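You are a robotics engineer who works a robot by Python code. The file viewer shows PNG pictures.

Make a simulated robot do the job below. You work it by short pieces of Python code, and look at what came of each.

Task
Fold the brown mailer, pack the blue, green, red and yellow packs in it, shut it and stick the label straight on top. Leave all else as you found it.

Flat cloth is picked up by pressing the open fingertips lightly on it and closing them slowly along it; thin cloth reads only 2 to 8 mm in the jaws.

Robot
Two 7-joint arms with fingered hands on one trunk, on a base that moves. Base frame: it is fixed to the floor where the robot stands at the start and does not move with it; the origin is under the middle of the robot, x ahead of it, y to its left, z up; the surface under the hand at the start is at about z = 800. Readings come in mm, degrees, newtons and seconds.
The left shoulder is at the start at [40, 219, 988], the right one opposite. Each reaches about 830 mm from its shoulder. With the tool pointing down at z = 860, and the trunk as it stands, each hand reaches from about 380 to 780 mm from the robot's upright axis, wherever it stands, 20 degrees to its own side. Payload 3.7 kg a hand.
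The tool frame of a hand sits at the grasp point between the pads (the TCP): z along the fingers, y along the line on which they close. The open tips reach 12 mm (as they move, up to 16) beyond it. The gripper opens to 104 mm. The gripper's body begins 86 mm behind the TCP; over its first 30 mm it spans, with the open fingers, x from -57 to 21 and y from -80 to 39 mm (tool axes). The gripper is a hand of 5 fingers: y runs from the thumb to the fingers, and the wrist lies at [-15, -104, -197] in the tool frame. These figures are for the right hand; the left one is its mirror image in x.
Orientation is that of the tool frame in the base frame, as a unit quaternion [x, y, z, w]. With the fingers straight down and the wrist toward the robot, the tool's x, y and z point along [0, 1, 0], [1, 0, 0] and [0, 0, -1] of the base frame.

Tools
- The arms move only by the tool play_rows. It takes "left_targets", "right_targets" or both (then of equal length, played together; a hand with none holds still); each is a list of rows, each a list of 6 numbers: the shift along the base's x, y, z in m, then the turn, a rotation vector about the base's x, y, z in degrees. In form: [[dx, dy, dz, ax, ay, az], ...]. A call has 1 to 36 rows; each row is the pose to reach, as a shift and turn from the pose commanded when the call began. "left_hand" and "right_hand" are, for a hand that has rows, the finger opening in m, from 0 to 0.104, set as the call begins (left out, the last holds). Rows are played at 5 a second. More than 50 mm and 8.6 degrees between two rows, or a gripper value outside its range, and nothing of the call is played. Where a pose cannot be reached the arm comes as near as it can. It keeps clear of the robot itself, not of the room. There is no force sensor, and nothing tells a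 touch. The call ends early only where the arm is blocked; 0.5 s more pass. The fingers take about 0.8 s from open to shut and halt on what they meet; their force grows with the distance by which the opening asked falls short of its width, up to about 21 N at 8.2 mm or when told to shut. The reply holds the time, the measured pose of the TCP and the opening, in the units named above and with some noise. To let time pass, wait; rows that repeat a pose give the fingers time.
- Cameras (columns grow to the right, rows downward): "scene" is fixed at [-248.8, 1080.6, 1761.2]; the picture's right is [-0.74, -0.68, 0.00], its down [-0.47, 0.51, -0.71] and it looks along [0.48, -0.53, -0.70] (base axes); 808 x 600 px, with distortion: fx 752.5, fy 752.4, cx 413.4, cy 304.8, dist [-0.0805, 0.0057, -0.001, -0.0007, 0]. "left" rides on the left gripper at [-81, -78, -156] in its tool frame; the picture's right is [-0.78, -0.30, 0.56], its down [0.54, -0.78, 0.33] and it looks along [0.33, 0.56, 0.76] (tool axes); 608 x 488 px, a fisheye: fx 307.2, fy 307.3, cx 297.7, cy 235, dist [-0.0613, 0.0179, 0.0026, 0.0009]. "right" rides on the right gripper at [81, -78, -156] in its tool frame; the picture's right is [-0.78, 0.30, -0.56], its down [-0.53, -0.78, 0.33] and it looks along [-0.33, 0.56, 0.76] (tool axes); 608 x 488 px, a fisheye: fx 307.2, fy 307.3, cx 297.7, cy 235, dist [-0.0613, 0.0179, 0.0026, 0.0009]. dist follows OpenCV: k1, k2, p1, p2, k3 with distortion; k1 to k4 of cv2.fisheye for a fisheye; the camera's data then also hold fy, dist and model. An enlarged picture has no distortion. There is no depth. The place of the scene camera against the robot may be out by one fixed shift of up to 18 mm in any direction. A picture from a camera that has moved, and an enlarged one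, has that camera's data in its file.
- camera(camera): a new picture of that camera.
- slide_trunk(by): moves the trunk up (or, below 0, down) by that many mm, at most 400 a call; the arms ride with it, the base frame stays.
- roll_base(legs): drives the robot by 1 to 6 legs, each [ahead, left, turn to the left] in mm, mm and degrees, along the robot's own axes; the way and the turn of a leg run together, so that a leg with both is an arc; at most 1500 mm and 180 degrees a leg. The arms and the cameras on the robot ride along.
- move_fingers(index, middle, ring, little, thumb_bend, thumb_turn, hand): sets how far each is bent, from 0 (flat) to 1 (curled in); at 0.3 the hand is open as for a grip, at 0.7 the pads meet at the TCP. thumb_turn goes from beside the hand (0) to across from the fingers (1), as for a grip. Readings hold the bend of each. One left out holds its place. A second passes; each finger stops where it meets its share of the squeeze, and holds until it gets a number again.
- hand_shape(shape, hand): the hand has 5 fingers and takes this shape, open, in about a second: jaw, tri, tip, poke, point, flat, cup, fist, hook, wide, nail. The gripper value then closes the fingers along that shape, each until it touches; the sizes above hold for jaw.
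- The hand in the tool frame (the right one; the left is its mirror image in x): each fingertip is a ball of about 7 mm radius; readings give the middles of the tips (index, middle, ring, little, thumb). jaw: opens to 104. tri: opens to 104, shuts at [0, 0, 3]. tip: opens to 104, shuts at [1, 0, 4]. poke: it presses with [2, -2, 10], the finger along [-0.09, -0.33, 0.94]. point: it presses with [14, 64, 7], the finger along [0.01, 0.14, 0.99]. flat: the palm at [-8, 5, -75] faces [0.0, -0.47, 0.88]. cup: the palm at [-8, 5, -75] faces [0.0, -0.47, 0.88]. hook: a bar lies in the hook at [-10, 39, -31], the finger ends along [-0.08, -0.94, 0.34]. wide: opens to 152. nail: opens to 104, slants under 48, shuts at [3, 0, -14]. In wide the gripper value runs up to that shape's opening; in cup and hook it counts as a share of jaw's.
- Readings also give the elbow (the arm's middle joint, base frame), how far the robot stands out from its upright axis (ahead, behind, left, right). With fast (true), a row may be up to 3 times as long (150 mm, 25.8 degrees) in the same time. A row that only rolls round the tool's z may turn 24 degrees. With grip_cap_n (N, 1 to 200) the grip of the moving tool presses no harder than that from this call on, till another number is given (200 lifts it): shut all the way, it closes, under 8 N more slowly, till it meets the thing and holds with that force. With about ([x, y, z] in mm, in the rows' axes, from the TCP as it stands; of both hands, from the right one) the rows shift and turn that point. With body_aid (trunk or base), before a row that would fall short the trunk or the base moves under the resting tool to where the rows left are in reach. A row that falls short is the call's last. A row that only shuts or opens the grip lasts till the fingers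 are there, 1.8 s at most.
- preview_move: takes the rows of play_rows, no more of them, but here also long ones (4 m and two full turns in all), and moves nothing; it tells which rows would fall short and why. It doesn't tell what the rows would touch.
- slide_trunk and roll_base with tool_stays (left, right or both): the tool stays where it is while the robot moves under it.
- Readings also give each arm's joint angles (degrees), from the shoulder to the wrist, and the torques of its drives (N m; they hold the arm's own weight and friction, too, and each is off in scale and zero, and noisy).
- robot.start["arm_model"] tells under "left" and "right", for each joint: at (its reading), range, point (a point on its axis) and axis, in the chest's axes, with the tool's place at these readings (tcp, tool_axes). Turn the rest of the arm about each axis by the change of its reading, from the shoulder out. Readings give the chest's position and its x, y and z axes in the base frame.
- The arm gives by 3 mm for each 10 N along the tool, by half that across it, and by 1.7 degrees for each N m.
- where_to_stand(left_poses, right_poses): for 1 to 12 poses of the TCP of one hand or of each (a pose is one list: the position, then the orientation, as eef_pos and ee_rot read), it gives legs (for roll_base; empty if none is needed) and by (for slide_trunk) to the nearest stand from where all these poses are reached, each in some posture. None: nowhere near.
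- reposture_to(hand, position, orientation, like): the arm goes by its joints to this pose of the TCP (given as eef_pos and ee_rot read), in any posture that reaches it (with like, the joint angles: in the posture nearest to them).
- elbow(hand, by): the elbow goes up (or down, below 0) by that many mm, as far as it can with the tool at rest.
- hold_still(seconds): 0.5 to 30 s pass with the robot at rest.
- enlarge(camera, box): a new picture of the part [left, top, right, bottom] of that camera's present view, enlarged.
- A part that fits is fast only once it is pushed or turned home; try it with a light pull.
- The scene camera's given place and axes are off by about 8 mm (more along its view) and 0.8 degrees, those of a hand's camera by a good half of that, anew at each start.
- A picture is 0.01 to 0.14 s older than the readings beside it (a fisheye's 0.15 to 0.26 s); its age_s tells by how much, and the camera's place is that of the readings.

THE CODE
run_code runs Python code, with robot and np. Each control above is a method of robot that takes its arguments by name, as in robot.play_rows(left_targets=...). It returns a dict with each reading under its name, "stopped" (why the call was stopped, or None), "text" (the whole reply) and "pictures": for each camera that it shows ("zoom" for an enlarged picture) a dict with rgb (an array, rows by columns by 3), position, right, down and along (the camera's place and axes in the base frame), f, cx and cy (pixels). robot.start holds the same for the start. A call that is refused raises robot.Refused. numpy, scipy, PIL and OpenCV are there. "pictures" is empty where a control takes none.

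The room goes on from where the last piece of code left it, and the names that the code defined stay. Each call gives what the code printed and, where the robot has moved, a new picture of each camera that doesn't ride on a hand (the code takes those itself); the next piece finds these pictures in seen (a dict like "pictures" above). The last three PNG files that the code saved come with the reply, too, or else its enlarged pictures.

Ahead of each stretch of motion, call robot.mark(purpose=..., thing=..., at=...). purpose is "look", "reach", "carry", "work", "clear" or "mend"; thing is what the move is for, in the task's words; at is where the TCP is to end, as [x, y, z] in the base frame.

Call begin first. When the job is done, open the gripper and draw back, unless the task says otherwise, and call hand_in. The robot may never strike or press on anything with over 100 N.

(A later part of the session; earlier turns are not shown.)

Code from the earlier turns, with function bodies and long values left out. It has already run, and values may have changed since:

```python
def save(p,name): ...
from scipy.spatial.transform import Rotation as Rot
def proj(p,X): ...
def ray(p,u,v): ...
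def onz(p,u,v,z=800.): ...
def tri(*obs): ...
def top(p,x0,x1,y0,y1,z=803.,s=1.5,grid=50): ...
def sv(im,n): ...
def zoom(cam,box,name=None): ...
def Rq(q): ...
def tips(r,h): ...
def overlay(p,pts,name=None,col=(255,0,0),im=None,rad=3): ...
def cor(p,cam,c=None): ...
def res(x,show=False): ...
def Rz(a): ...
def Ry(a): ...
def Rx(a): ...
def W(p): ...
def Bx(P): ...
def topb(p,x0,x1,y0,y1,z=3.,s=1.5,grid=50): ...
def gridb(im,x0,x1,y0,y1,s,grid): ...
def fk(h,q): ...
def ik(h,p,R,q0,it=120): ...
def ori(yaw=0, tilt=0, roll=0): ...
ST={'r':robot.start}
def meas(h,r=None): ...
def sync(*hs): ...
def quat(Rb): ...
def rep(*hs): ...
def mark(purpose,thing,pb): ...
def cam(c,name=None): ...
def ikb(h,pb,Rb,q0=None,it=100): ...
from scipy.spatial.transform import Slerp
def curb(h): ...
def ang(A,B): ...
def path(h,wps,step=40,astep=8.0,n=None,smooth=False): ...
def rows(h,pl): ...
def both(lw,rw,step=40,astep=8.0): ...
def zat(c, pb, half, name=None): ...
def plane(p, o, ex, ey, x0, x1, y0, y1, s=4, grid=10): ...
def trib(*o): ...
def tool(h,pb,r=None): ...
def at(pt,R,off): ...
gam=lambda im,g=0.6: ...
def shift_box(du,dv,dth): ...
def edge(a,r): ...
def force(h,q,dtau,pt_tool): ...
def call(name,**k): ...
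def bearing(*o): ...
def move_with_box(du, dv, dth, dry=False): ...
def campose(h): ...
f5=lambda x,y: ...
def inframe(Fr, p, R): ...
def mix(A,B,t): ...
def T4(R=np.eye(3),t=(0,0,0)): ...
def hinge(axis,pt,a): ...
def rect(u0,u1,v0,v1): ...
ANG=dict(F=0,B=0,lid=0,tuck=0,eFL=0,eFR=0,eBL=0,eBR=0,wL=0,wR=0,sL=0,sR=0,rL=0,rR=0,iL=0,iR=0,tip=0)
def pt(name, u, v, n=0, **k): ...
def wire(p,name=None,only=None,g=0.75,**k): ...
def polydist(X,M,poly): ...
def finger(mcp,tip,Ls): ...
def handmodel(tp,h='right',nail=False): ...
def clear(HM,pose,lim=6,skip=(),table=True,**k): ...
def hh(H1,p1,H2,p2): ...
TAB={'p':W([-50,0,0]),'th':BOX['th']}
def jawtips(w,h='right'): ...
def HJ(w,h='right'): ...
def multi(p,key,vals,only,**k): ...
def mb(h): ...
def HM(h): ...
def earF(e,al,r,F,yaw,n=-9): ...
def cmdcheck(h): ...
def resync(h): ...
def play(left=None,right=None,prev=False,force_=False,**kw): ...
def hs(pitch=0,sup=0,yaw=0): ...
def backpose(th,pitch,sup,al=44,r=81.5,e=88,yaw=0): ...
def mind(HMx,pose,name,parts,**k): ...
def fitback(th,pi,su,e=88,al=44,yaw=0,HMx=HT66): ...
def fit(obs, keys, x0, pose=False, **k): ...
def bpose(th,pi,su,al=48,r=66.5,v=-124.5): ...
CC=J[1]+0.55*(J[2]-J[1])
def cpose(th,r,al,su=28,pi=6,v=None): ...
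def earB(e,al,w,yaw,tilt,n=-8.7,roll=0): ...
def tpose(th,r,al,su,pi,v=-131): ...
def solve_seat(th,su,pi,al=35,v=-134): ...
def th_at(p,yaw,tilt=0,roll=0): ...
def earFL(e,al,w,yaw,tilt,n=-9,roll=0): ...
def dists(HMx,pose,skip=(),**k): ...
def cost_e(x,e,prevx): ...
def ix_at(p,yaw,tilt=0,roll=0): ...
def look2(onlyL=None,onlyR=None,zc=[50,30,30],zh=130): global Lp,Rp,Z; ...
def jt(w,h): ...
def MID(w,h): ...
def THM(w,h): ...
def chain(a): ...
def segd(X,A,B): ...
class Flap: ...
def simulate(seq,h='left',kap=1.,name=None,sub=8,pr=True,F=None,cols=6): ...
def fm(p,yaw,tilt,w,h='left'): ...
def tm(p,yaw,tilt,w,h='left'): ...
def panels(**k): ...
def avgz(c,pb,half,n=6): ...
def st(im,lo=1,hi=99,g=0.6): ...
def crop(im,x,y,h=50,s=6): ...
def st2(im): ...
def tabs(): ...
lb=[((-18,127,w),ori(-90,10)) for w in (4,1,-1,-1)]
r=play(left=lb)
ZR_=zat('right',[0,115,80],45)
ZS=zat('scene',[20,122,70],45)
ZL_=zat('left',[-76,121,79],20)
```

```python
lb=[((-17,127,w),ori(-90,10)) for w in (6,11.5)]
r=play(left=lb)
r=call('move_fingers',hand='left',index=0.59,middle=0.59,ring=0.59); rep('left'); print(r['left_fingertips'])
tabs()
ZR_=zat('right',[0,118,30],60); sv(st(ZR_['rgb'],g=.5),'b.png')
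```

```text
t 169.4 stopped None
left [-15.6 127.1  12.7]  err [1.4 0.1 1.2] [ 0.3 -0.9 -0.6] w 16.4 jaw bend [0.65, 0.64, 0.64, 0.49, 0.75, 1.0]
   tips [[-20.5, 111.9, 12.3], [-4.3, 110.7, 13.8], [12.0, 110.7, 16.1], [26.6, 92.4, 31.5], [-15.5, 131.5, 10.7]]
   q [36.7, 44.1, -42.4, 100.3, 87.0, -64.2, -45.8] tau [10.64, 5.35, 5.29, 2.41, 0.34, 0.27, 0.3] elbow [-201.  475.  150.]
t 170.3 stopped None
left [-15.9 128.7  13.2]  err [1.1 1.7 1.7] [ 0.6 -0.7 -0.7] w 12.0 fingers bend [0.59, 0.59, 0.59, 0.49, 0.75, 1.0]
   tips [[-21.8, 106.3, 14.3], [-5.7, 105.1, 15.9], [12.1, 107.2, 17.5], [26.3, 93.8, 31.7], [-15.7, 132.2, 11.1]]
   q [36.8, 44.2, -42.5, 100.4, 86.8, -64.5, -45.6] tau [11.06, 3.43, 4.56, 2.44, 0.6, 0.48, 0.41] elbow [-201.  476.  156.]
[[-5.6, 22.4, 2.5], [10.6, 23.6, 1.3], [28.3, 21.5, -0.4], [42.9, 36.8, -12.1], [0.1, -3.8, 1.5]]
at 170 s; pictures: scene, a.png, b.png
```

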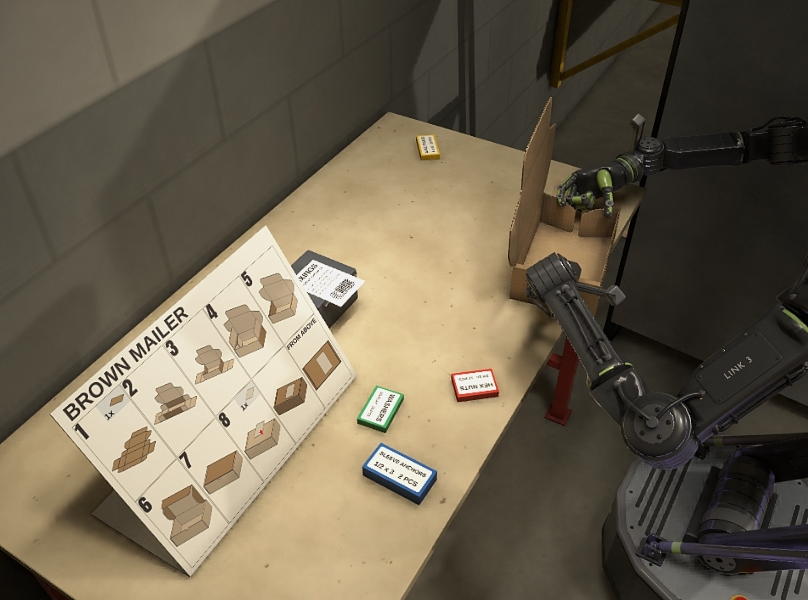

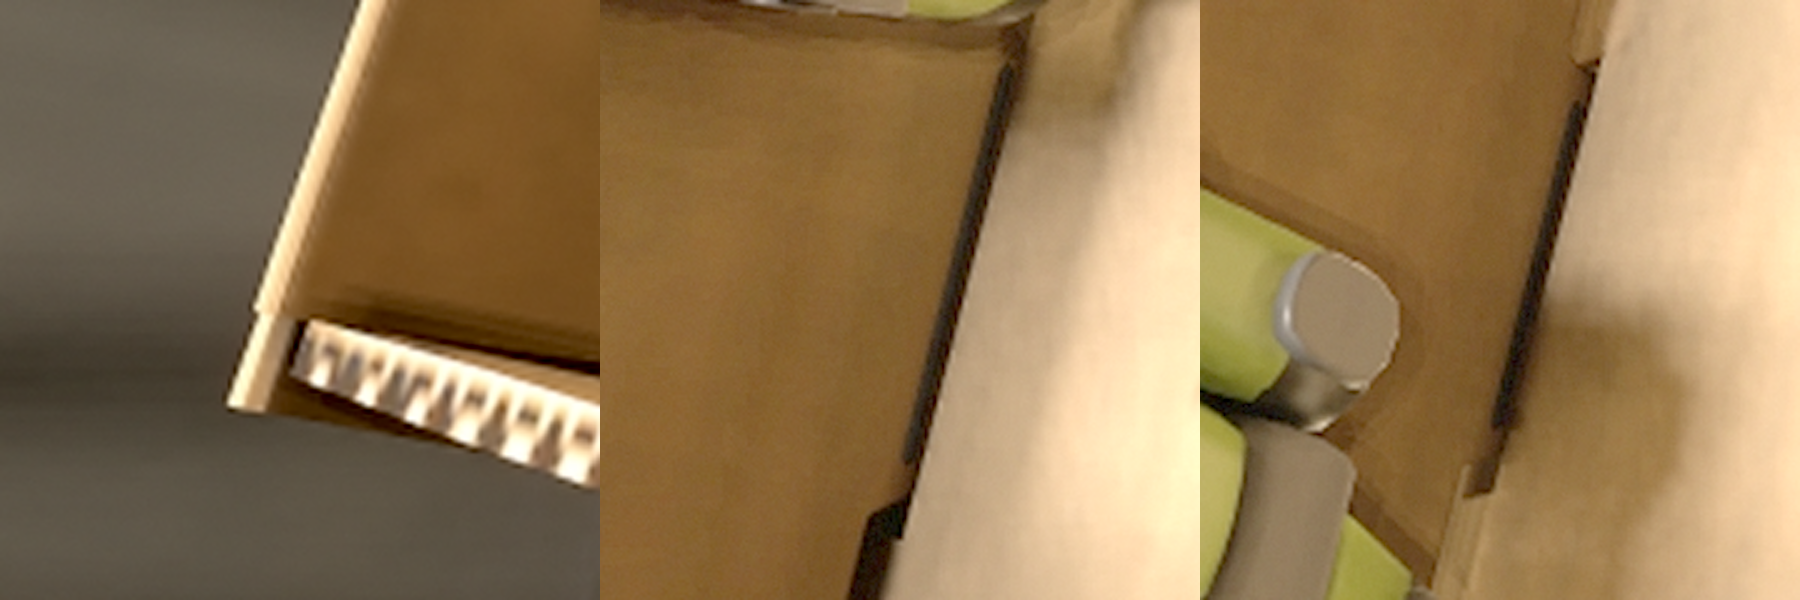

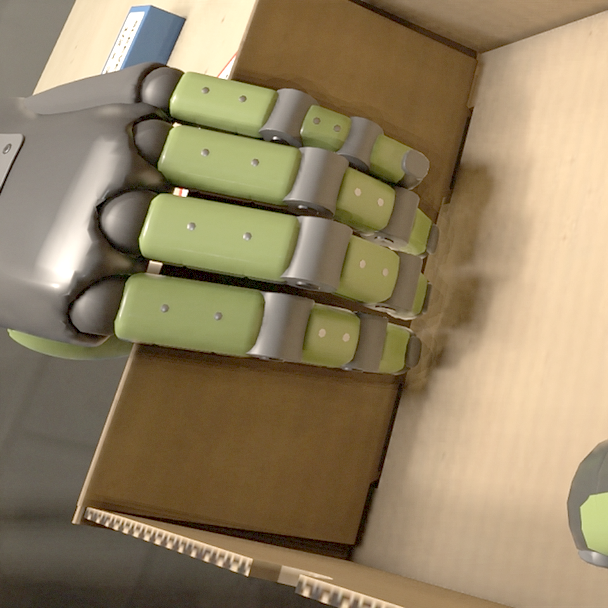

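```python
lw=[((-14,123,45),ori(-90,3)),((-9,123,92),ori(-90,0)),((-6,132,104),ori(-90,0)),((-5,139.5,99),ori(-90,0))]
la=path('left',lw,step=25,smooth=True)
ANG.update(sL=90,rL=71,iL=109)
for q in la: print(q[0].round(),clear(HJ(28,'left'),q,lim=6))
mark('reach','brown mailer: left rim',la[-1][0])
r=play(left=la,lh=28,grip_cap_n=200); print(r['left_fingertips'])
tabs()
ZL_=zat('left',[0,122,83],70); sv(st(ZL_['rgb'],g=.7),'b.png')
Z=zat('scene',[0,100,60],70); sv(gam(Z['rgb'],.7),'c.png')
```

```text
[-15. 124.  32.] []
[-13. 123.  53.] []
[-11. 123.  75.] []
[ -8. 124.  95.] []
[ -5. 140.  99.] ['rL-idx3 4', 'rL-mid3 4', 'iL-idx3 4', 'iL-mid3 4']
t 171.9 stopped None
left [ -4.4 142.1  98.7]  err [ 0.6  2.6 -0.3] [0.1 0.1 0. ] w 25.9 jaw bend [0.6, 0.6, 0.59, 0.59, 0.61, 1.0]
   tips [[-10.5, 122.0, 95.6], [6.5, 122.3, 95.2], [23.9, 120.6, 99.0], [38.2, 118.0, 110.5], [-4.1, 163.0, 96.0]]
   q [51.6, 43.3, -43.6, 102.5, 85.9, -80.2, -32.2] tau [14.78, 2.53, 5.93, 2.02, 0.29, 0.61, 0.03] elbow [-161.  460.  197.]
[[-6.1, 20.1, 3.1], [10.9, 19.8, 3.4], [28.3, 21.5, -0.4], [42.6, 24.1, -11.9], [0.4, -20.9, 2.7]]
at 172 s; pictures: scene, a.png, b.png, c.png
```

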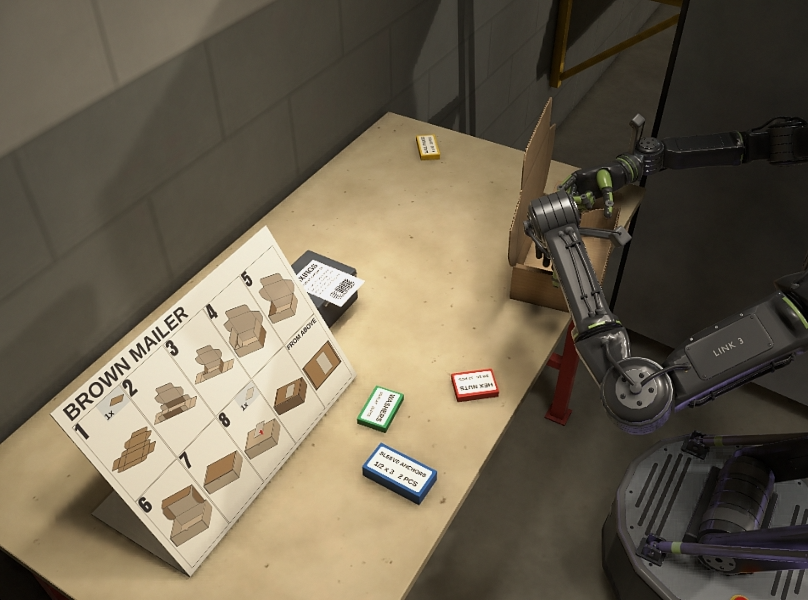

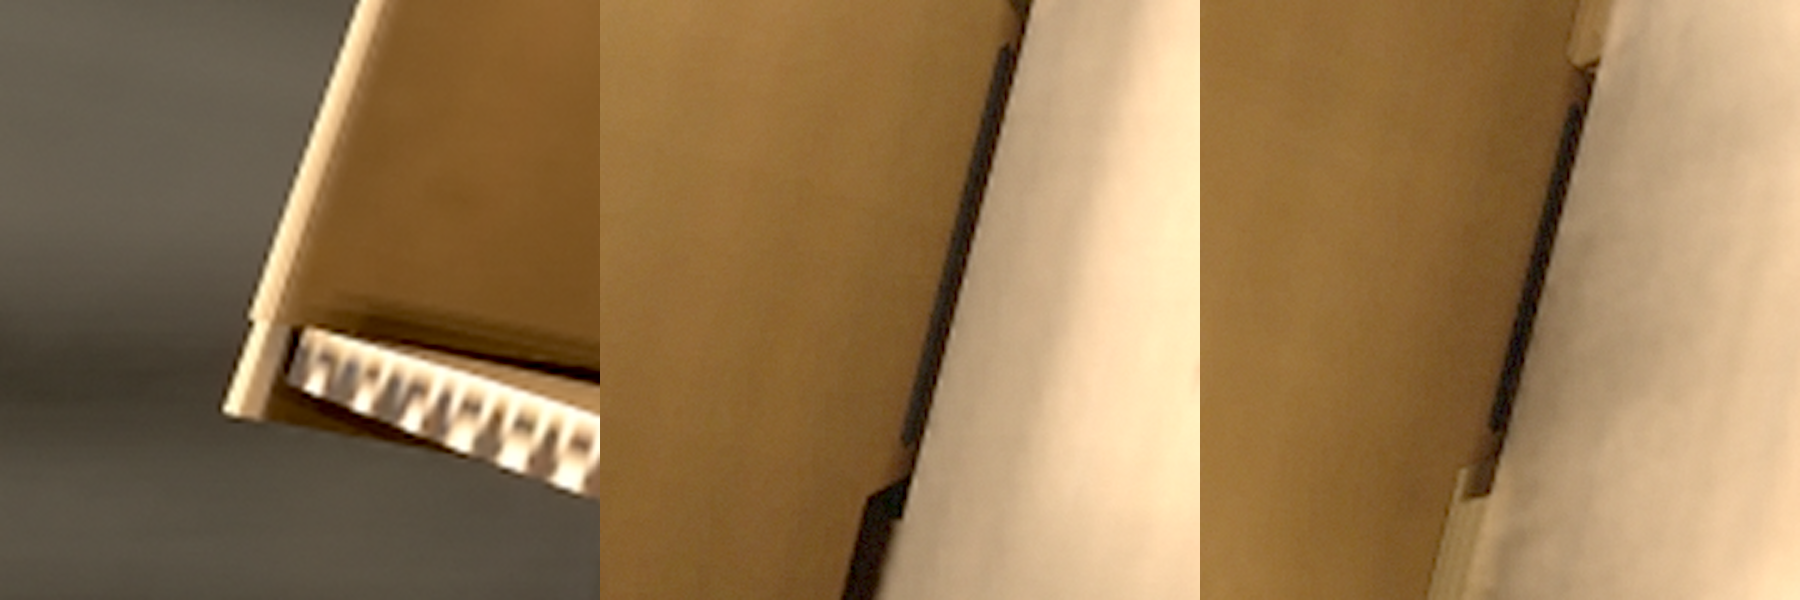

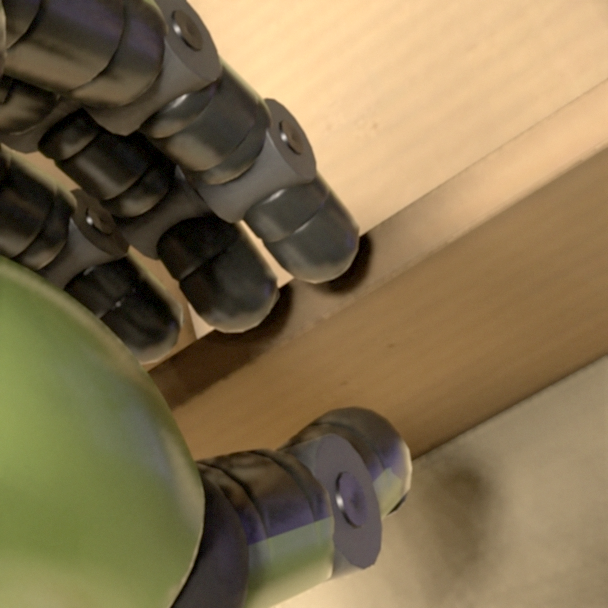

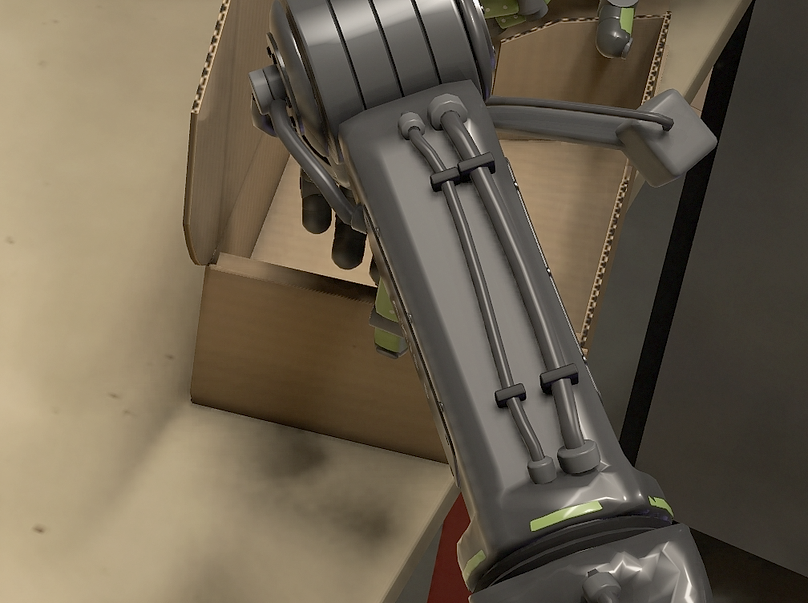

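```python
lb=[((-5,138,w),ori(-90,0)) for w in (93,88,84,81,81)]
mark('work','brown mailer: left rim',[-5,138,81])
r=play(left=lb); print(r['left_fingertips']); rep('right')
tabs()
ZL_=zat('left',[-30,122,83],90); sv(st(ZL_['rgb'],g=.7),'b.png')
```

```text
t 173.4 stopped None
left [ -3.5 137.5  91.4]  err [ 1.5 -0.5 10.4] [-1.1 -0.8  0.1] w 27.7 jaw bend [0.6, 0.63, 0.59, 0.59, 0.6, 1.0]
   tips [[-10.4, 116.4, 87.8], [7.2, 119.0, 90.1], [24.8, 116.1, 92.6], [38.9, 113.7, 104.4], [-4.4, 159.9, 88.1]]
   q [50.2, 43.2, -43.4, 102.4, 85.3, -78.2, -33.3] tau [6.45, 4.21, -0.04, -0.52, -1.03, -1.33, -0.12] elbow [-162.  464.  191.]
[[-6.9, 21.1, 3.9], [10.7, 18.5, 1.8], [28.3, 21.5, -0.4], [42.6, 24.1, -11.9], [-0.9, -22.4, 2.9]]
t 173.4 stopped None
right [ -6.7 -96.6  87. ]  err [-0.6 -1.7  9.5] [-0.2  0.4  0.4] w 75.1 fingers bend [0.46, 0.93, 0.95, 0.96, 0.36, 1.0]
   tips [[32.9, -96.6, 81.2], [-11.4, -145.3, 81.5], [-17.8, -152.1, 67.9], [-19.4, -160.3, 57.1], [-57.6, -97.2, 76.5]]
   q [37.2, 44.9, -52.9, 84.6, 141.1, -36.2, 4.9] tau [2.56, 5.65, -1.97, -0.97, -2.03, -0.11, -0.92] elbow [-387. -368.  155.]
at 173 s; pictures: scene, a.png, b.png
```

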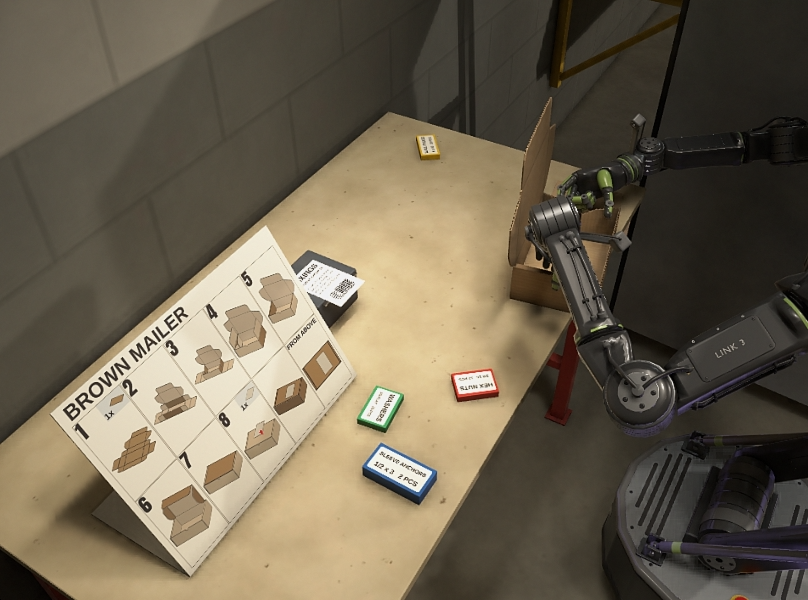

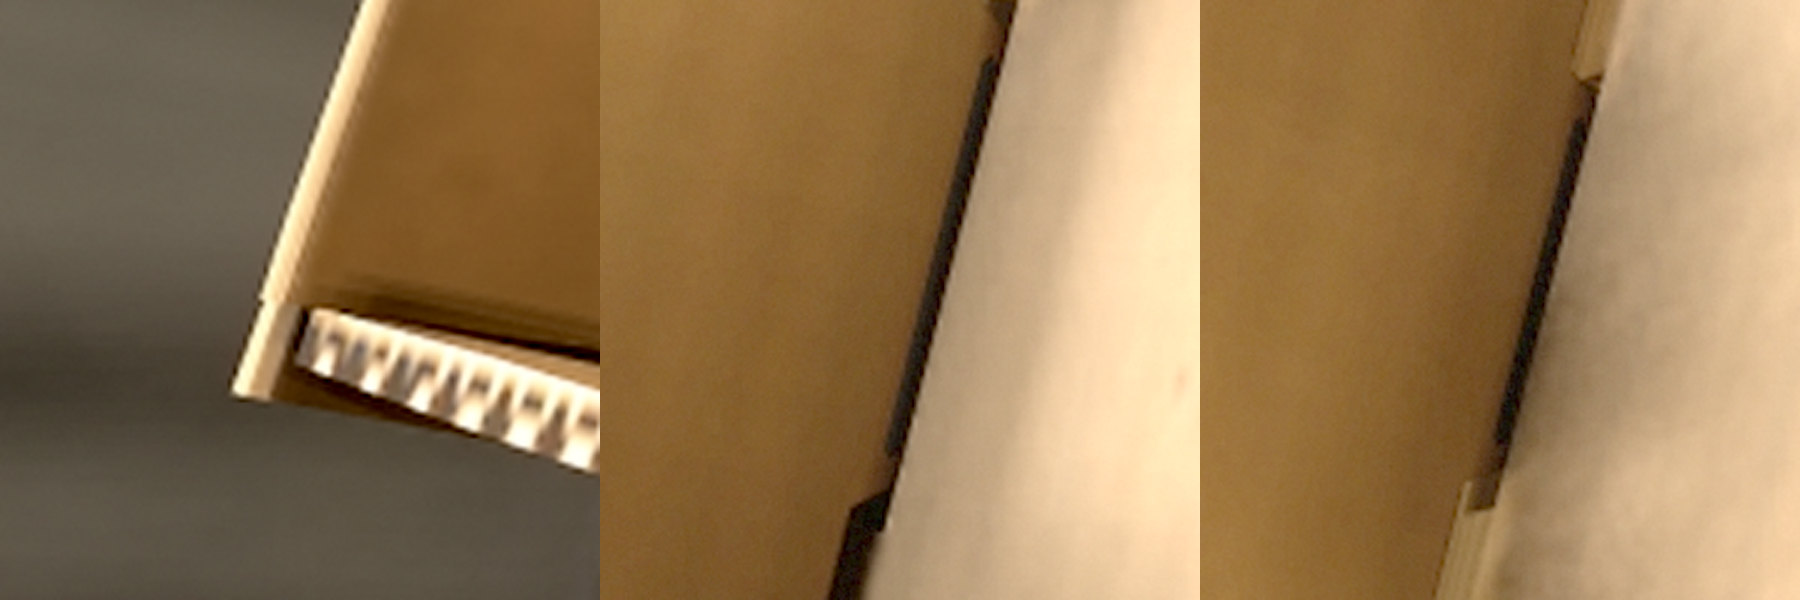

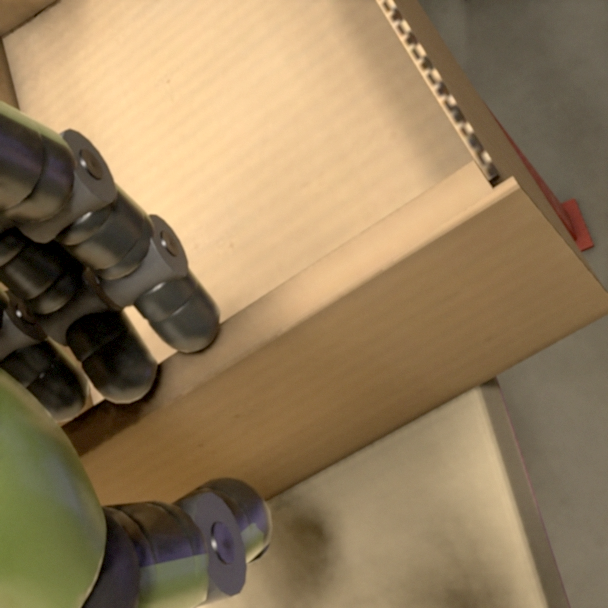

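```python
lb=[((-5,140,w),ori(-90,0)) for w in (78,75,72.5,72.5)]
r=play(left=lb); print(r['left_fingertips']); rep('right')
tabs()
ZL_=zat('left',[-30,122,83],90); sv(st(ZL_['rgb'],g=.7),'b.png')
```

```text
t 174.7 stopped None
left [ -3.  137.6  92.3]  err [ 2.  -2.4 19.8] [-2.  -1.3 -0.1] w 27.2 jaw bend [0.59, 0.63, 0.59, 0.59, 0.6, 1.0]
   tips [[-9.8, 116.4, 89.0], [7.7, 119.1, 91.4], [25.3, 116.1, 94.1], [39.3, 113.9, 106.0], [-3.8, 159.9, 88.6]]
   q [49.5, 43.7, -42.9, 102.7, 85.5, -77.3, -34.2] tau [-1.23, 5.68, -4.72, -2.39, -2.2, -2.68, -0.14] elbow [-166.  466.  192.]
[[-6.9, 21.1, 3.9], [10.7, 18.5, 1.8], [28.3, 21.5, -0.4], [42.6, 24.1, -11.9], [-0.9, -22.4, 2.9]]
t 174.7 stopped None
right [ -7.2 -96.3  86.5]  err [-1.1 -1.4  9. ] [0.1 0.3 0.3] w 74.6 fingers bend [0.46, 0.93, 0.95, 0.96, 0.36, 1.0]
   tips [[33.4, -96.3, 79.1], [-12.0, -145.0, 80.8], [-18.4, -151.7, 67.1], [-20.0, -159.9, 56.2], [-57.1, -96.5, 75.6]]
   q [37.1, 44.8, -52.8, 84.5, 141.2, -36.2, 4.8] tau [4.04, 5.11, -1.65, -0.61, -1.91, -0.32, -0.89] elbow [-386. -366.  155.]
at 175 s; pictures: scene, a.png, b.png
```

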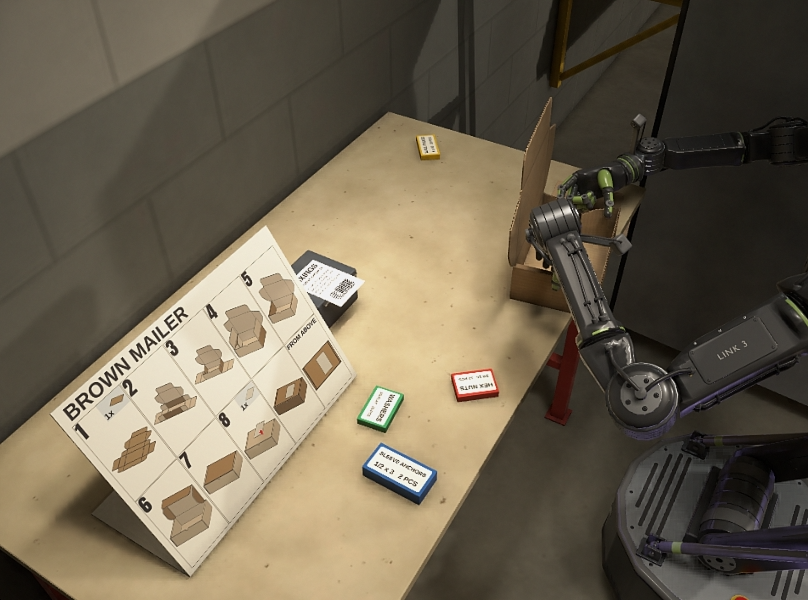

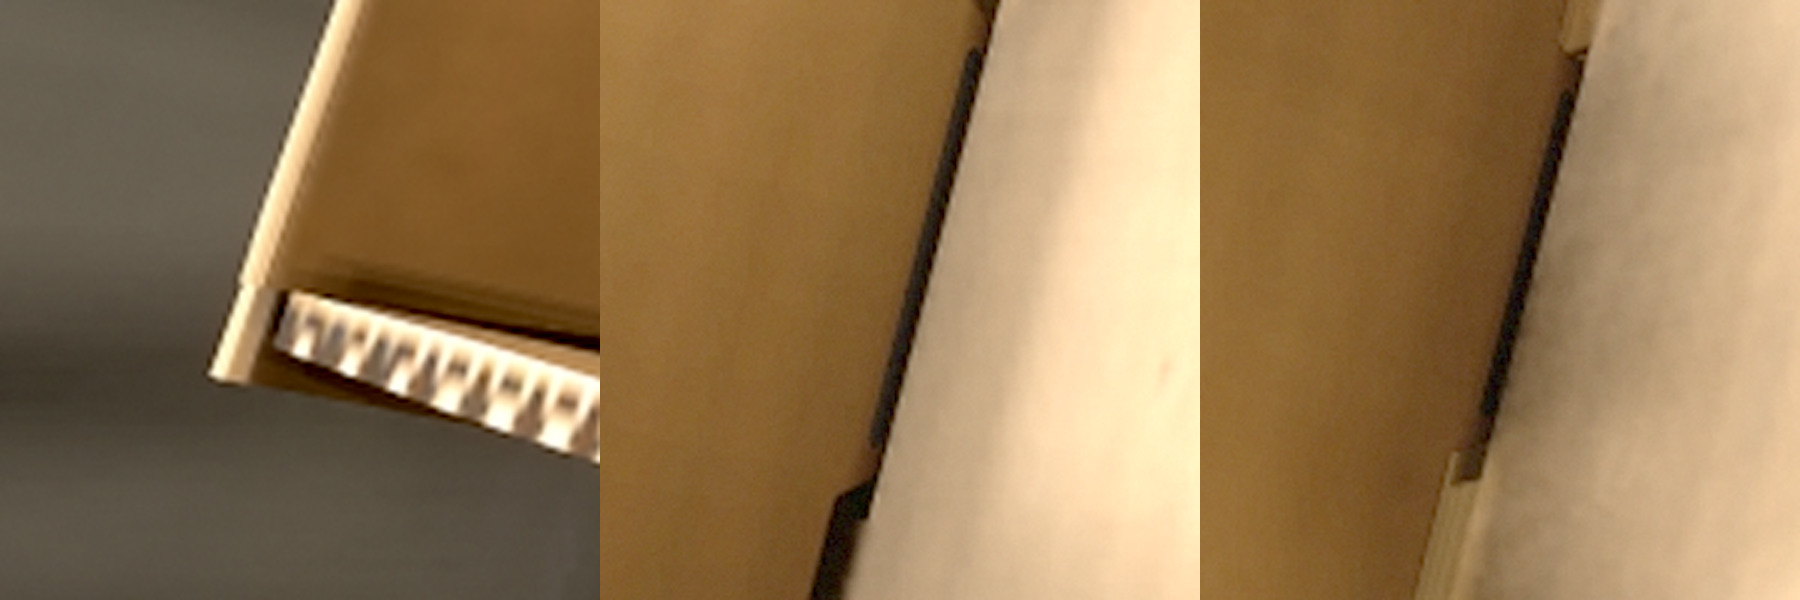

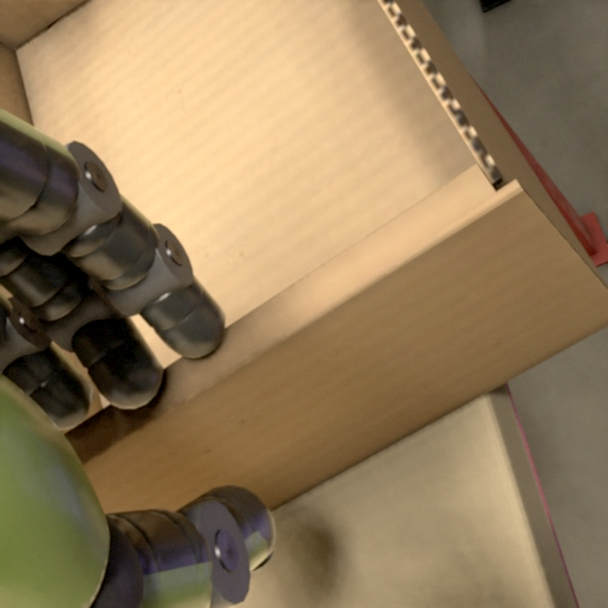

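```python
S=cor(cam('scene'),'scene')
ZS=cor(zoom('scene',[560,200,808,420],'a.png'),'scene'); sv(gam(ZS['rgb'],0.5),'a.png')
Lp=cor(cam('left'),'left'); sv(gam(Lp['rgb'],0.55),'l.png')
```

```text
at 175 s; pictures: a.png, l.png
```

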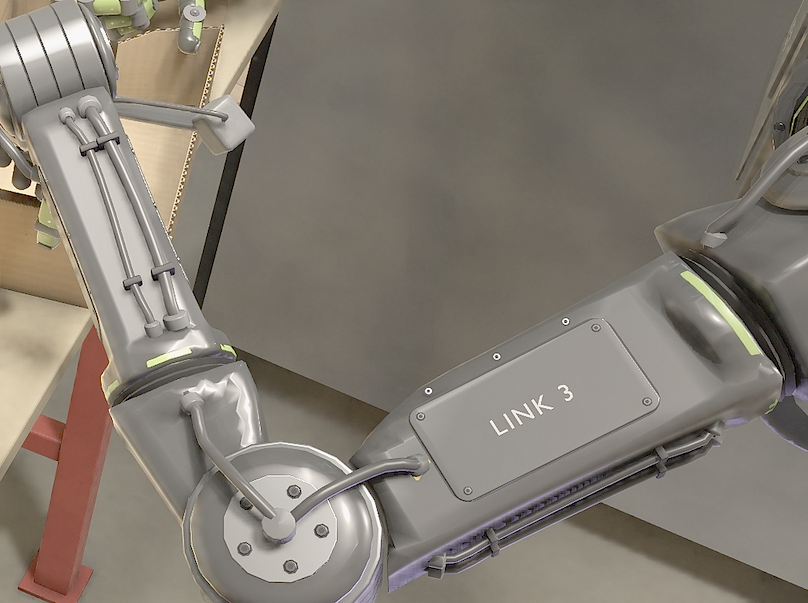

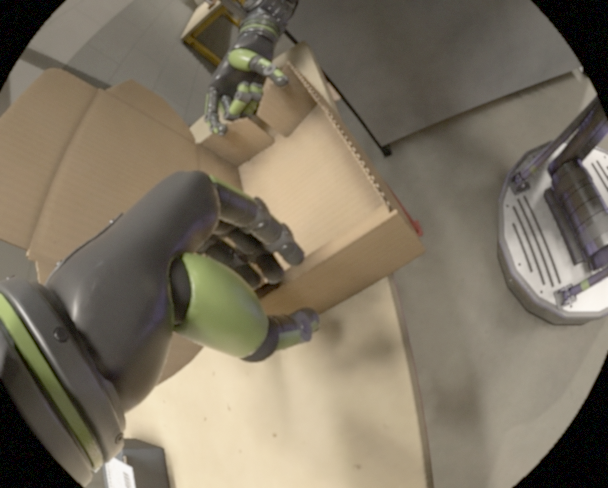

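```python
print(trib((S,610,337),(Lp,387,153)), Bx(onz(S,610,337,0)).round(), Bx(onz(Lp,387,153,0)).round())
for z in (40,80,120):
    print(z,[Bx(onz(S,*a,z)).round() for a in ((617,324),(808,402))],[Bx(onz(Lp,*a,z)).round() for a in ((388,143),(480,104),(578,69))])
print('robot',Bx([-207,-60.5,800]).round())
print('table corner',Bx(onz(S,645,187)).round(), TAB)
```

```text
(array([-134.1, -750.4, -894.1]), [4.5, 4.5]) [-136. -655. -800.] [-126. -669. -800.]
40 [array([-148., -680., -760.]), array([-746., -540., -760.])] [array([-156., -677., -760.]), array([-600., -561., -760.]), array([-1150.,  -407.,  -760.])]
80 [array([-146., -638., -720.]), array([-731., -501., -720.])] [array([-153., -641., -720.]), array([-579., -530., -720.]), array([-1108.,  -382.,  -720.])]
120 [array([-145., -595., -680.]), array([-716., -462., -680.])] [array([-150., -605., -680.]), array([-559., -499., -680.]), array([-1065.,  -356.,  -680.])]
robot [-484.   98.    0.]
table corner [-119. -333.    0.] {'p': array([213.73372224,  31.49796798, 800.        ]), 'th': np.float64(12.740429002773247)}
at 175 s; pictures: none, as the robot has not moved
```

```python
lw=[((-5,138,92),ori(-90,0)),((-5,133,101),ori(-90,0)),((-5,123,96),ori(-90,0)),((-5,121.5,78),ori(-90,0)),((-5,121.5,64),ori(-90,0))]
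ra=[curb('right')]*5+[at([42.5,-120,82],hs(4,10),CC),at([42,-124,90],hs(4,11),CC),at([38,-140,106],hs(7,11),CC),at([28,-168,126],hs(12,11),CC),at([12,-200,140],hs(18,11),CC)]
mark('clear','brown mailer: right ears',ra[-1][0])
r=play(left=lw,right=ra)
ANG.update(eBR=80,eFR=82)
look2(['floor','F','B','eFR','eBR','sL','iL'],['floor','F','B','eFR','eBR','lid','tuck','sL','iL'],zc=[0,0,60],zh=120)
tabs()
```

```text
t 177.2 stopped None
left [ -4.2 122.4  64.9]  err [0.8 0.9 0.9] [-0.  -0.1  0. ] w 27.7 jaw bend [0.59, 0.59, 0.59, 0.59, 0.6, 1.0]
   tips [[-11.1, 101.3, 61.0], [6.7, 101.5, 60.1], [24.1, 100.9, 65.4], [38.4, 98.3, 76.9], [-5.2, 144.8, 62.0]]
   q [48.9, 40.6, -45.6, 100.8, 82.1, -76.9, -33.1] tau [14.36, 2.53, 5.86, 2.37, 0.26, 0.43, -0.02] elbow [-159.  451.  179.]
right [ -38.1 -179.3  137.9]  err [-0.5 -0.5 -1.1] [-0.2 -0.4  0.3] w 76.2 fingers bend [0.46, 0.93, 0.95, 0.96, 0.36, 1.0]
   tips [[1.4, -180.0, 129.7], [-40.7, -228.0, 144.2], [-47.0, -238.2, 132.7], [-48.3, -248.8, 124.2], [-89.8, -192.4, 117.2]]
   q [46.6, 61.2, -54.4, 92.1, 133.5, -44.2, 15.5] tau [12.32, 5.73, 5.19, 1.23, 0.52, 0.27, -0.02] elbow [-422. -416.  226.]
at 177 s; pictures: scene, lr.png, z.png, a.png
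```

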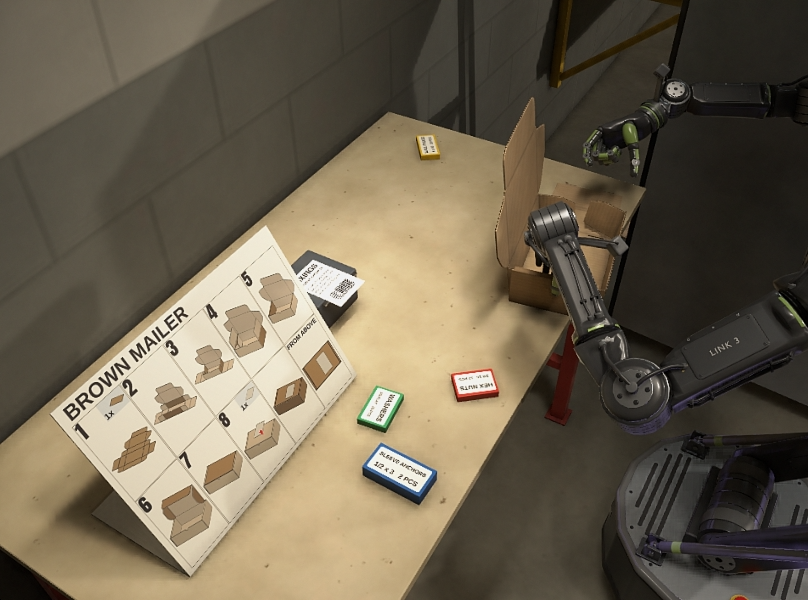

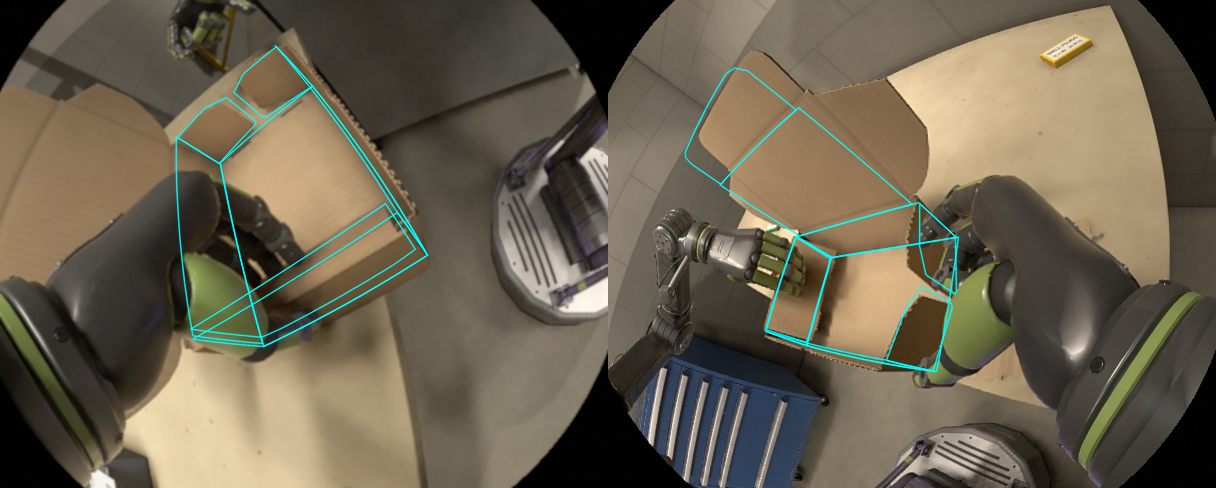

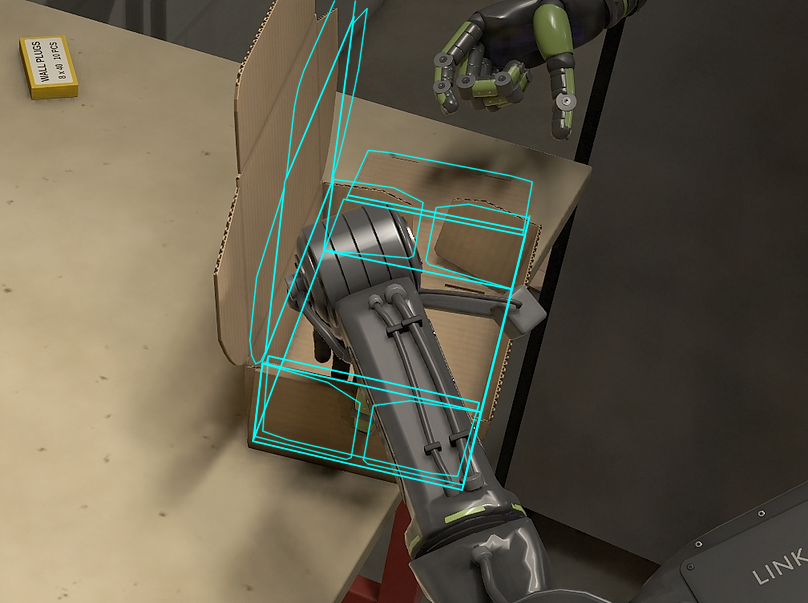

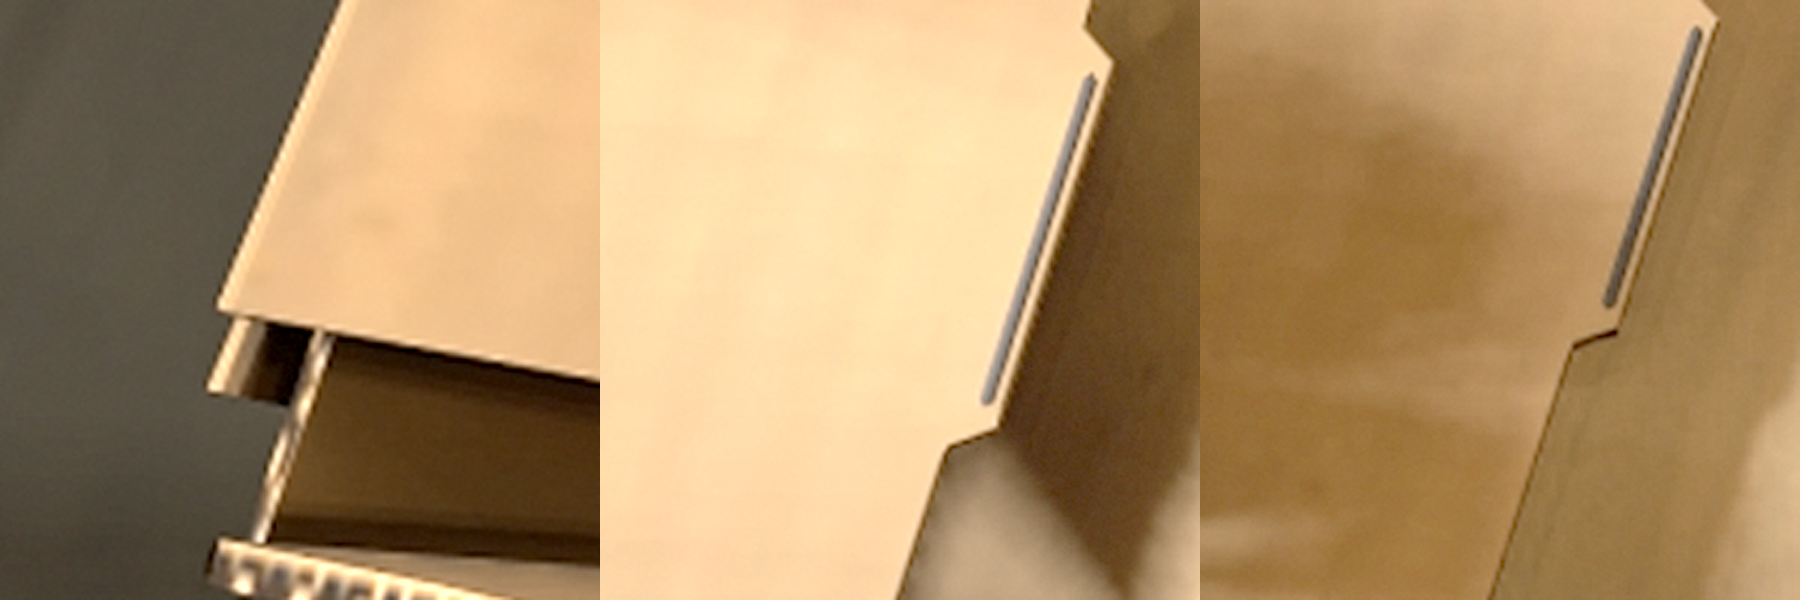

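```python
ZR_=zat('right',[0,120,45],85); ZL_=zat('left',[-50,120,60],120); Z=zat('scene',[0,30,50],100)
sv(gam(ZR_['rgb'],0.7),'a.png'); sv(gam(ZL_['rgb'],0.7),'b.png'); sv(gam(Z['rgb'],0.7),'c.png')
```

```text
at 177 s; pictures: a.png, b.png, c.png
```

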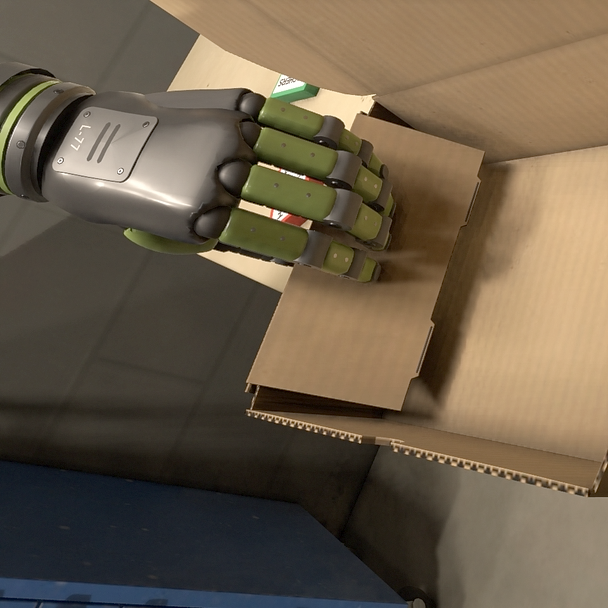

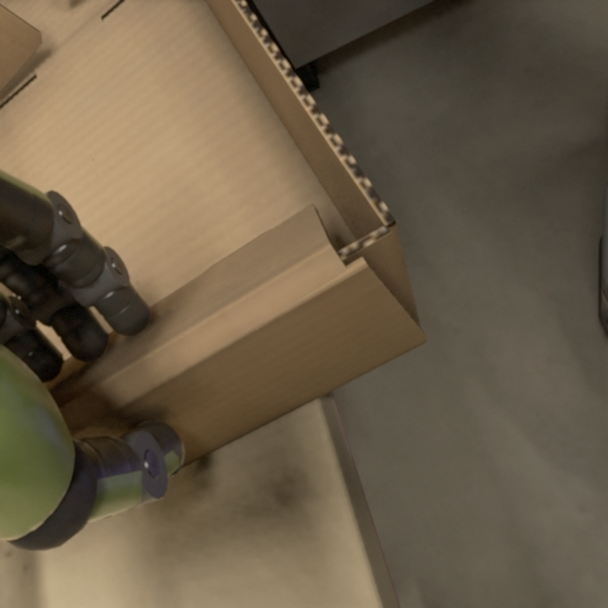

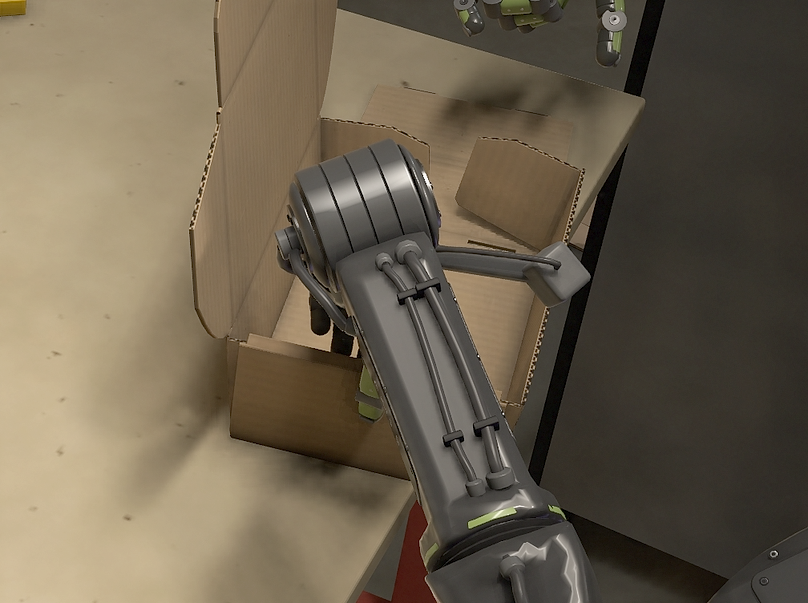

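```python
obs=[(ZR_,'iL',-77,212,247,380),(ZR_,'iL',77,212,358,112),(ZR_,'iL',-74,285.5,401,410),(ZR_,'iL',74,285.5,485,151),(ZR_,'F',-157,122.5,248,413),(ZR_,'B',157,122.5,375,97),
(ZL_,'sL',-81,125.5,425,340),(ZL_,'sL',-81,204,363,259),(ZL_,'iL',-77,211,332,246),(ZL_,'iL',-74,285.5,315,206),(ZL_,'F',-157,122.5,392,224),
(Z,'sL',81,125.5,231,435),(Z,'sL',81,204,240,344),(Z,'B',157,-122.5,320,118),(Z,'F',-157,-122.5,583,170),(Z,'iR',74,-285.5,377,87)]
x=fit(obs,['sL','rL','iL','F','B'],[85,55,90,80,80],pose=True)
```

```text
{'sL': np.float64(88.6), 'rL': np.float64(78.4), 'iL': np.float64(64.5), 'F': np.float64(82.0), 'B': np.float64(83.0), 'du': np.float64(0.8), 'dv': np.float64(7.7), 'dth': np.float64(-0.7)} [ 0.6  1.3  1.9  0.2 -3.3  0.  -1.5 -0.1 -5.2 -1.6 -3.5 -0.   1.2 -0.9
  0.   0.4 -0.3 -0.4  0.2 -0.   0.1  0.1 -2.2 -0.3 -1.2 -0.9 -0.4 -2.2
  1.4 -0.4 -0.2 -2.2  0.1  0.8 -0.2]
at 177 s; pictures: none, as the robot has not moved
```

```python
shift_box(0.8,7.7,-0.7); ANG.update(sL=88.6,rL=78,iL=65,F=82,B=83,lid=-2)
POKE=np.array([2.6,0.3,3.4])
tpk=np.array([POKE,[-9.8,-4,-48],[-24.8,-8,-54],[-36.3,-8,-61],[0,-40,-25]]); HPK=handmodel(tpk)
HLc=handmodel([[-5.4,15,2.7],[10.9,16,1.8],[27.2,15.3,0.2],[42,36,-12.7],[-1,-4.5,0.2]],'left')
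Lpose=(np.array([-5,127.,46]),ori(-90,0)); qR=ST['r']['right_joint angles']
print(curb('left')[0])
for yaw in (0,10,20,30):
    for tilt in (20,32):
        for roll in (0,15):
            q=at([-54,119.5,90.5],ori(yaw,tilt,roll),POKE)
            k=ikb('right',q[0],q[1],qR); k2=ikb('right',q[0],q[1],[45,5,-65,110,5,-100,60])
            print(yaw,tilt,roll,hh(HPK,q,HLc,Lpose),clear(HPK,q,lim=8,skip=('rL','iL','sL','eFL'),F=86),k[0],k[1],k[3],k[4],k2[0],k2[3])
```

```text
{'c': array([274.00330673,  46.70135838, 800.        ]), 'th': np.float64(22.433761269688056)}
[ -7.18986184 113.72064846  64.        ]
0 20 0 mid1-palm 1 [] [  66.    1.  -90.  112.   10. -101.   87.] 0.0 14 [-202. -189.  207.] [ 37.  -5. -67. 112. -16. -99.  54.] 16
0 20 15 mid1-palm 1 [] [ 49.   7. -76. 117.  -1. -91.  81.] 0.0 24 [-256. -209.  130.] [ 37.   3. -67. 117.  -9. -90.  68.] 25
0 32 0 mid1-palm 11 [] [ 25.  -4. -68. 114. -35. -87.  51.] 0.0 19 [-342. -132.   53.] [ 22.  -5. -66. 114. -37. -85.  48.] 18
0 32 15 mid1-palm 11 [] [ 25.   1. -67. 117. -30. -81.  65.] 0.0 24 [-348. -161.   50.] [ 23.   0. -65. 117. -31. -80.  63.] 23
10 20 0 mid1-palm -1 [] [ 62.   6. -86. 115.   9. -91.  76.] 0.0 24 [-216. -215.  189.] [ 48.   4. -74. 115.  -0. -93.  61.] 22
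10 20 15 mid1-palm -3 [] [ 52.  12. -77. 118.   7. -80.  77.] 0.0 26 [-254. -241.  145.] [ 44.  10. -69. 118.   3. -81.  68.] 26
10 32 0 mid1-palm 9 [] [ 34.   4. -71. 118. -22. -82.  54.] 0.0 26 [-312. -185.   74.] [ 30.   3. -68. 118. -23. -81.  50.] 26
10 32 15 mid1-palm 7 [] [ 32.   9. -69. 120. -17. -74.  67.] 0.0 24 [-325. -211.   71.] [ 30.   8. -66. 120. -18. -73.  64.] 24
20 20 0 mid1-palm -2 [] [ 61.  11. -83. 117.  12. -81.  67.] 0.0 27 [-228. -240.  182.] [ 52.  10. -75. 117.   8. -82.  58.] 27
20 20 15 mid1-palm -7 [] [ 54.  17. -75. 118.  15. -69.  70.] 0.0 26 [-257. -266.  155.] [ 46.  15. -68. 118.  13. -71.  62.] 26
20 32 0 mid1-palm 8 [] [ 40.  12. -73. 120. -11. -73.  55.] 0.0 24 [-296. -229.   97.] [ 37.  11. -70. 120. -11. -73.  51.] 24
20 32 15 mid1-palm 3 [] [ 37.  16. -69. 121.  -6. -64.  65.] 0.0 23 [-314. -249.   91.] [ 34.  15. -66. 121.  -6. -64.  61.] 23
30 20 0 ring1-palm -4 [] [ 60.  15. -80. 117.  18. -70.  57.] 0.0 27 [-238. -262.  180.] [ 53.  14. -73. 117.  16. -72.  49.] 27
30 20 15 mid1-palm -10 [] [ 55.  20. -74. 116.  25. -58.  59.] 0.0 28 [-260. -284.  165.] [ 47.  18. -66. 116.  25. -62.  50.] 28
30 32 0 ring1-palm 5 [] [ 43.  17. -72. 120.  -0. -62.  51.] 0.0 24 [-293. -261.  113.] [ 41.  16. -70. 120.  -0. -62.  48.] 24
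30 32 15 mid1-palm -1 [] [ 40.  20. -68. 119.   7. -53.  58.] 0.0 25 [-310. -275.  108.] [ 37.  19. -65. 119.   7. -53.  54.] 25
at 177 s; pictures: none, as the robot has not moved
```

```python
ra=path('right',[((-85,-130,150),Slerp([0,1],Rot.from_matrix([curb('right')[1],ori(25,35)]))(0.4).as_matrix()),((-112,30,140),ori(25,35))],smooth=True)
la=path('left',[((-6,123,46),ori(-90,0))],n=5)
HRn=HM('right')
for q in ra: print(q[0].round(),clear(HRn,q,lim=15),hh(HRn,q,HLc,Lpose))
play(left=la,right=ra,prev=True)
```

```text
[ -49. -178.  143.] [] idx3-idx1 254
[ -60. -168.  146.] [] idx3-idx1 244
[ -71. -155.  148.] [] idx3-idx1 232
[ -80. -142.  150.] [] idx3-idx1 220
[ -86. -127.  150.] [] idx3-idx1 206
[ -92. -110.  150.] [] idx3-idx1 190
[-97. -91. 149.] [] idx3-idx1 173
[-102.  -71.  149.] [] idx3-idx1 154
[-106.  -48.  147.] [] idx3-idx1 134
[-109.  -24.  146.] [] idx3-idx1 114
[-111.    2.  143.] [] idx3-idx1 95
[-112.   30.  140.] [] idx3-palm 76
every row is in reach
left fingertips at the last pose, as now bent (base frame): [[225.0, 138.0, 842.0], [241.0, 145.0, 842.0], [256.0, 151.0, 846.0], [271.0, 154.0, 858.0], [214.0, 180.0, 843.0]]
right fingertips at the last pose, as now bent (base frame): [[182.0, 55.0, 962.0], [145.0, 3.0, 977.0], [152.0, -13.0, 981.0], [157.0, -23.0, 986.0], [156.0, -19.0, 916.0]]
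at 177 s; pictures: scene
```

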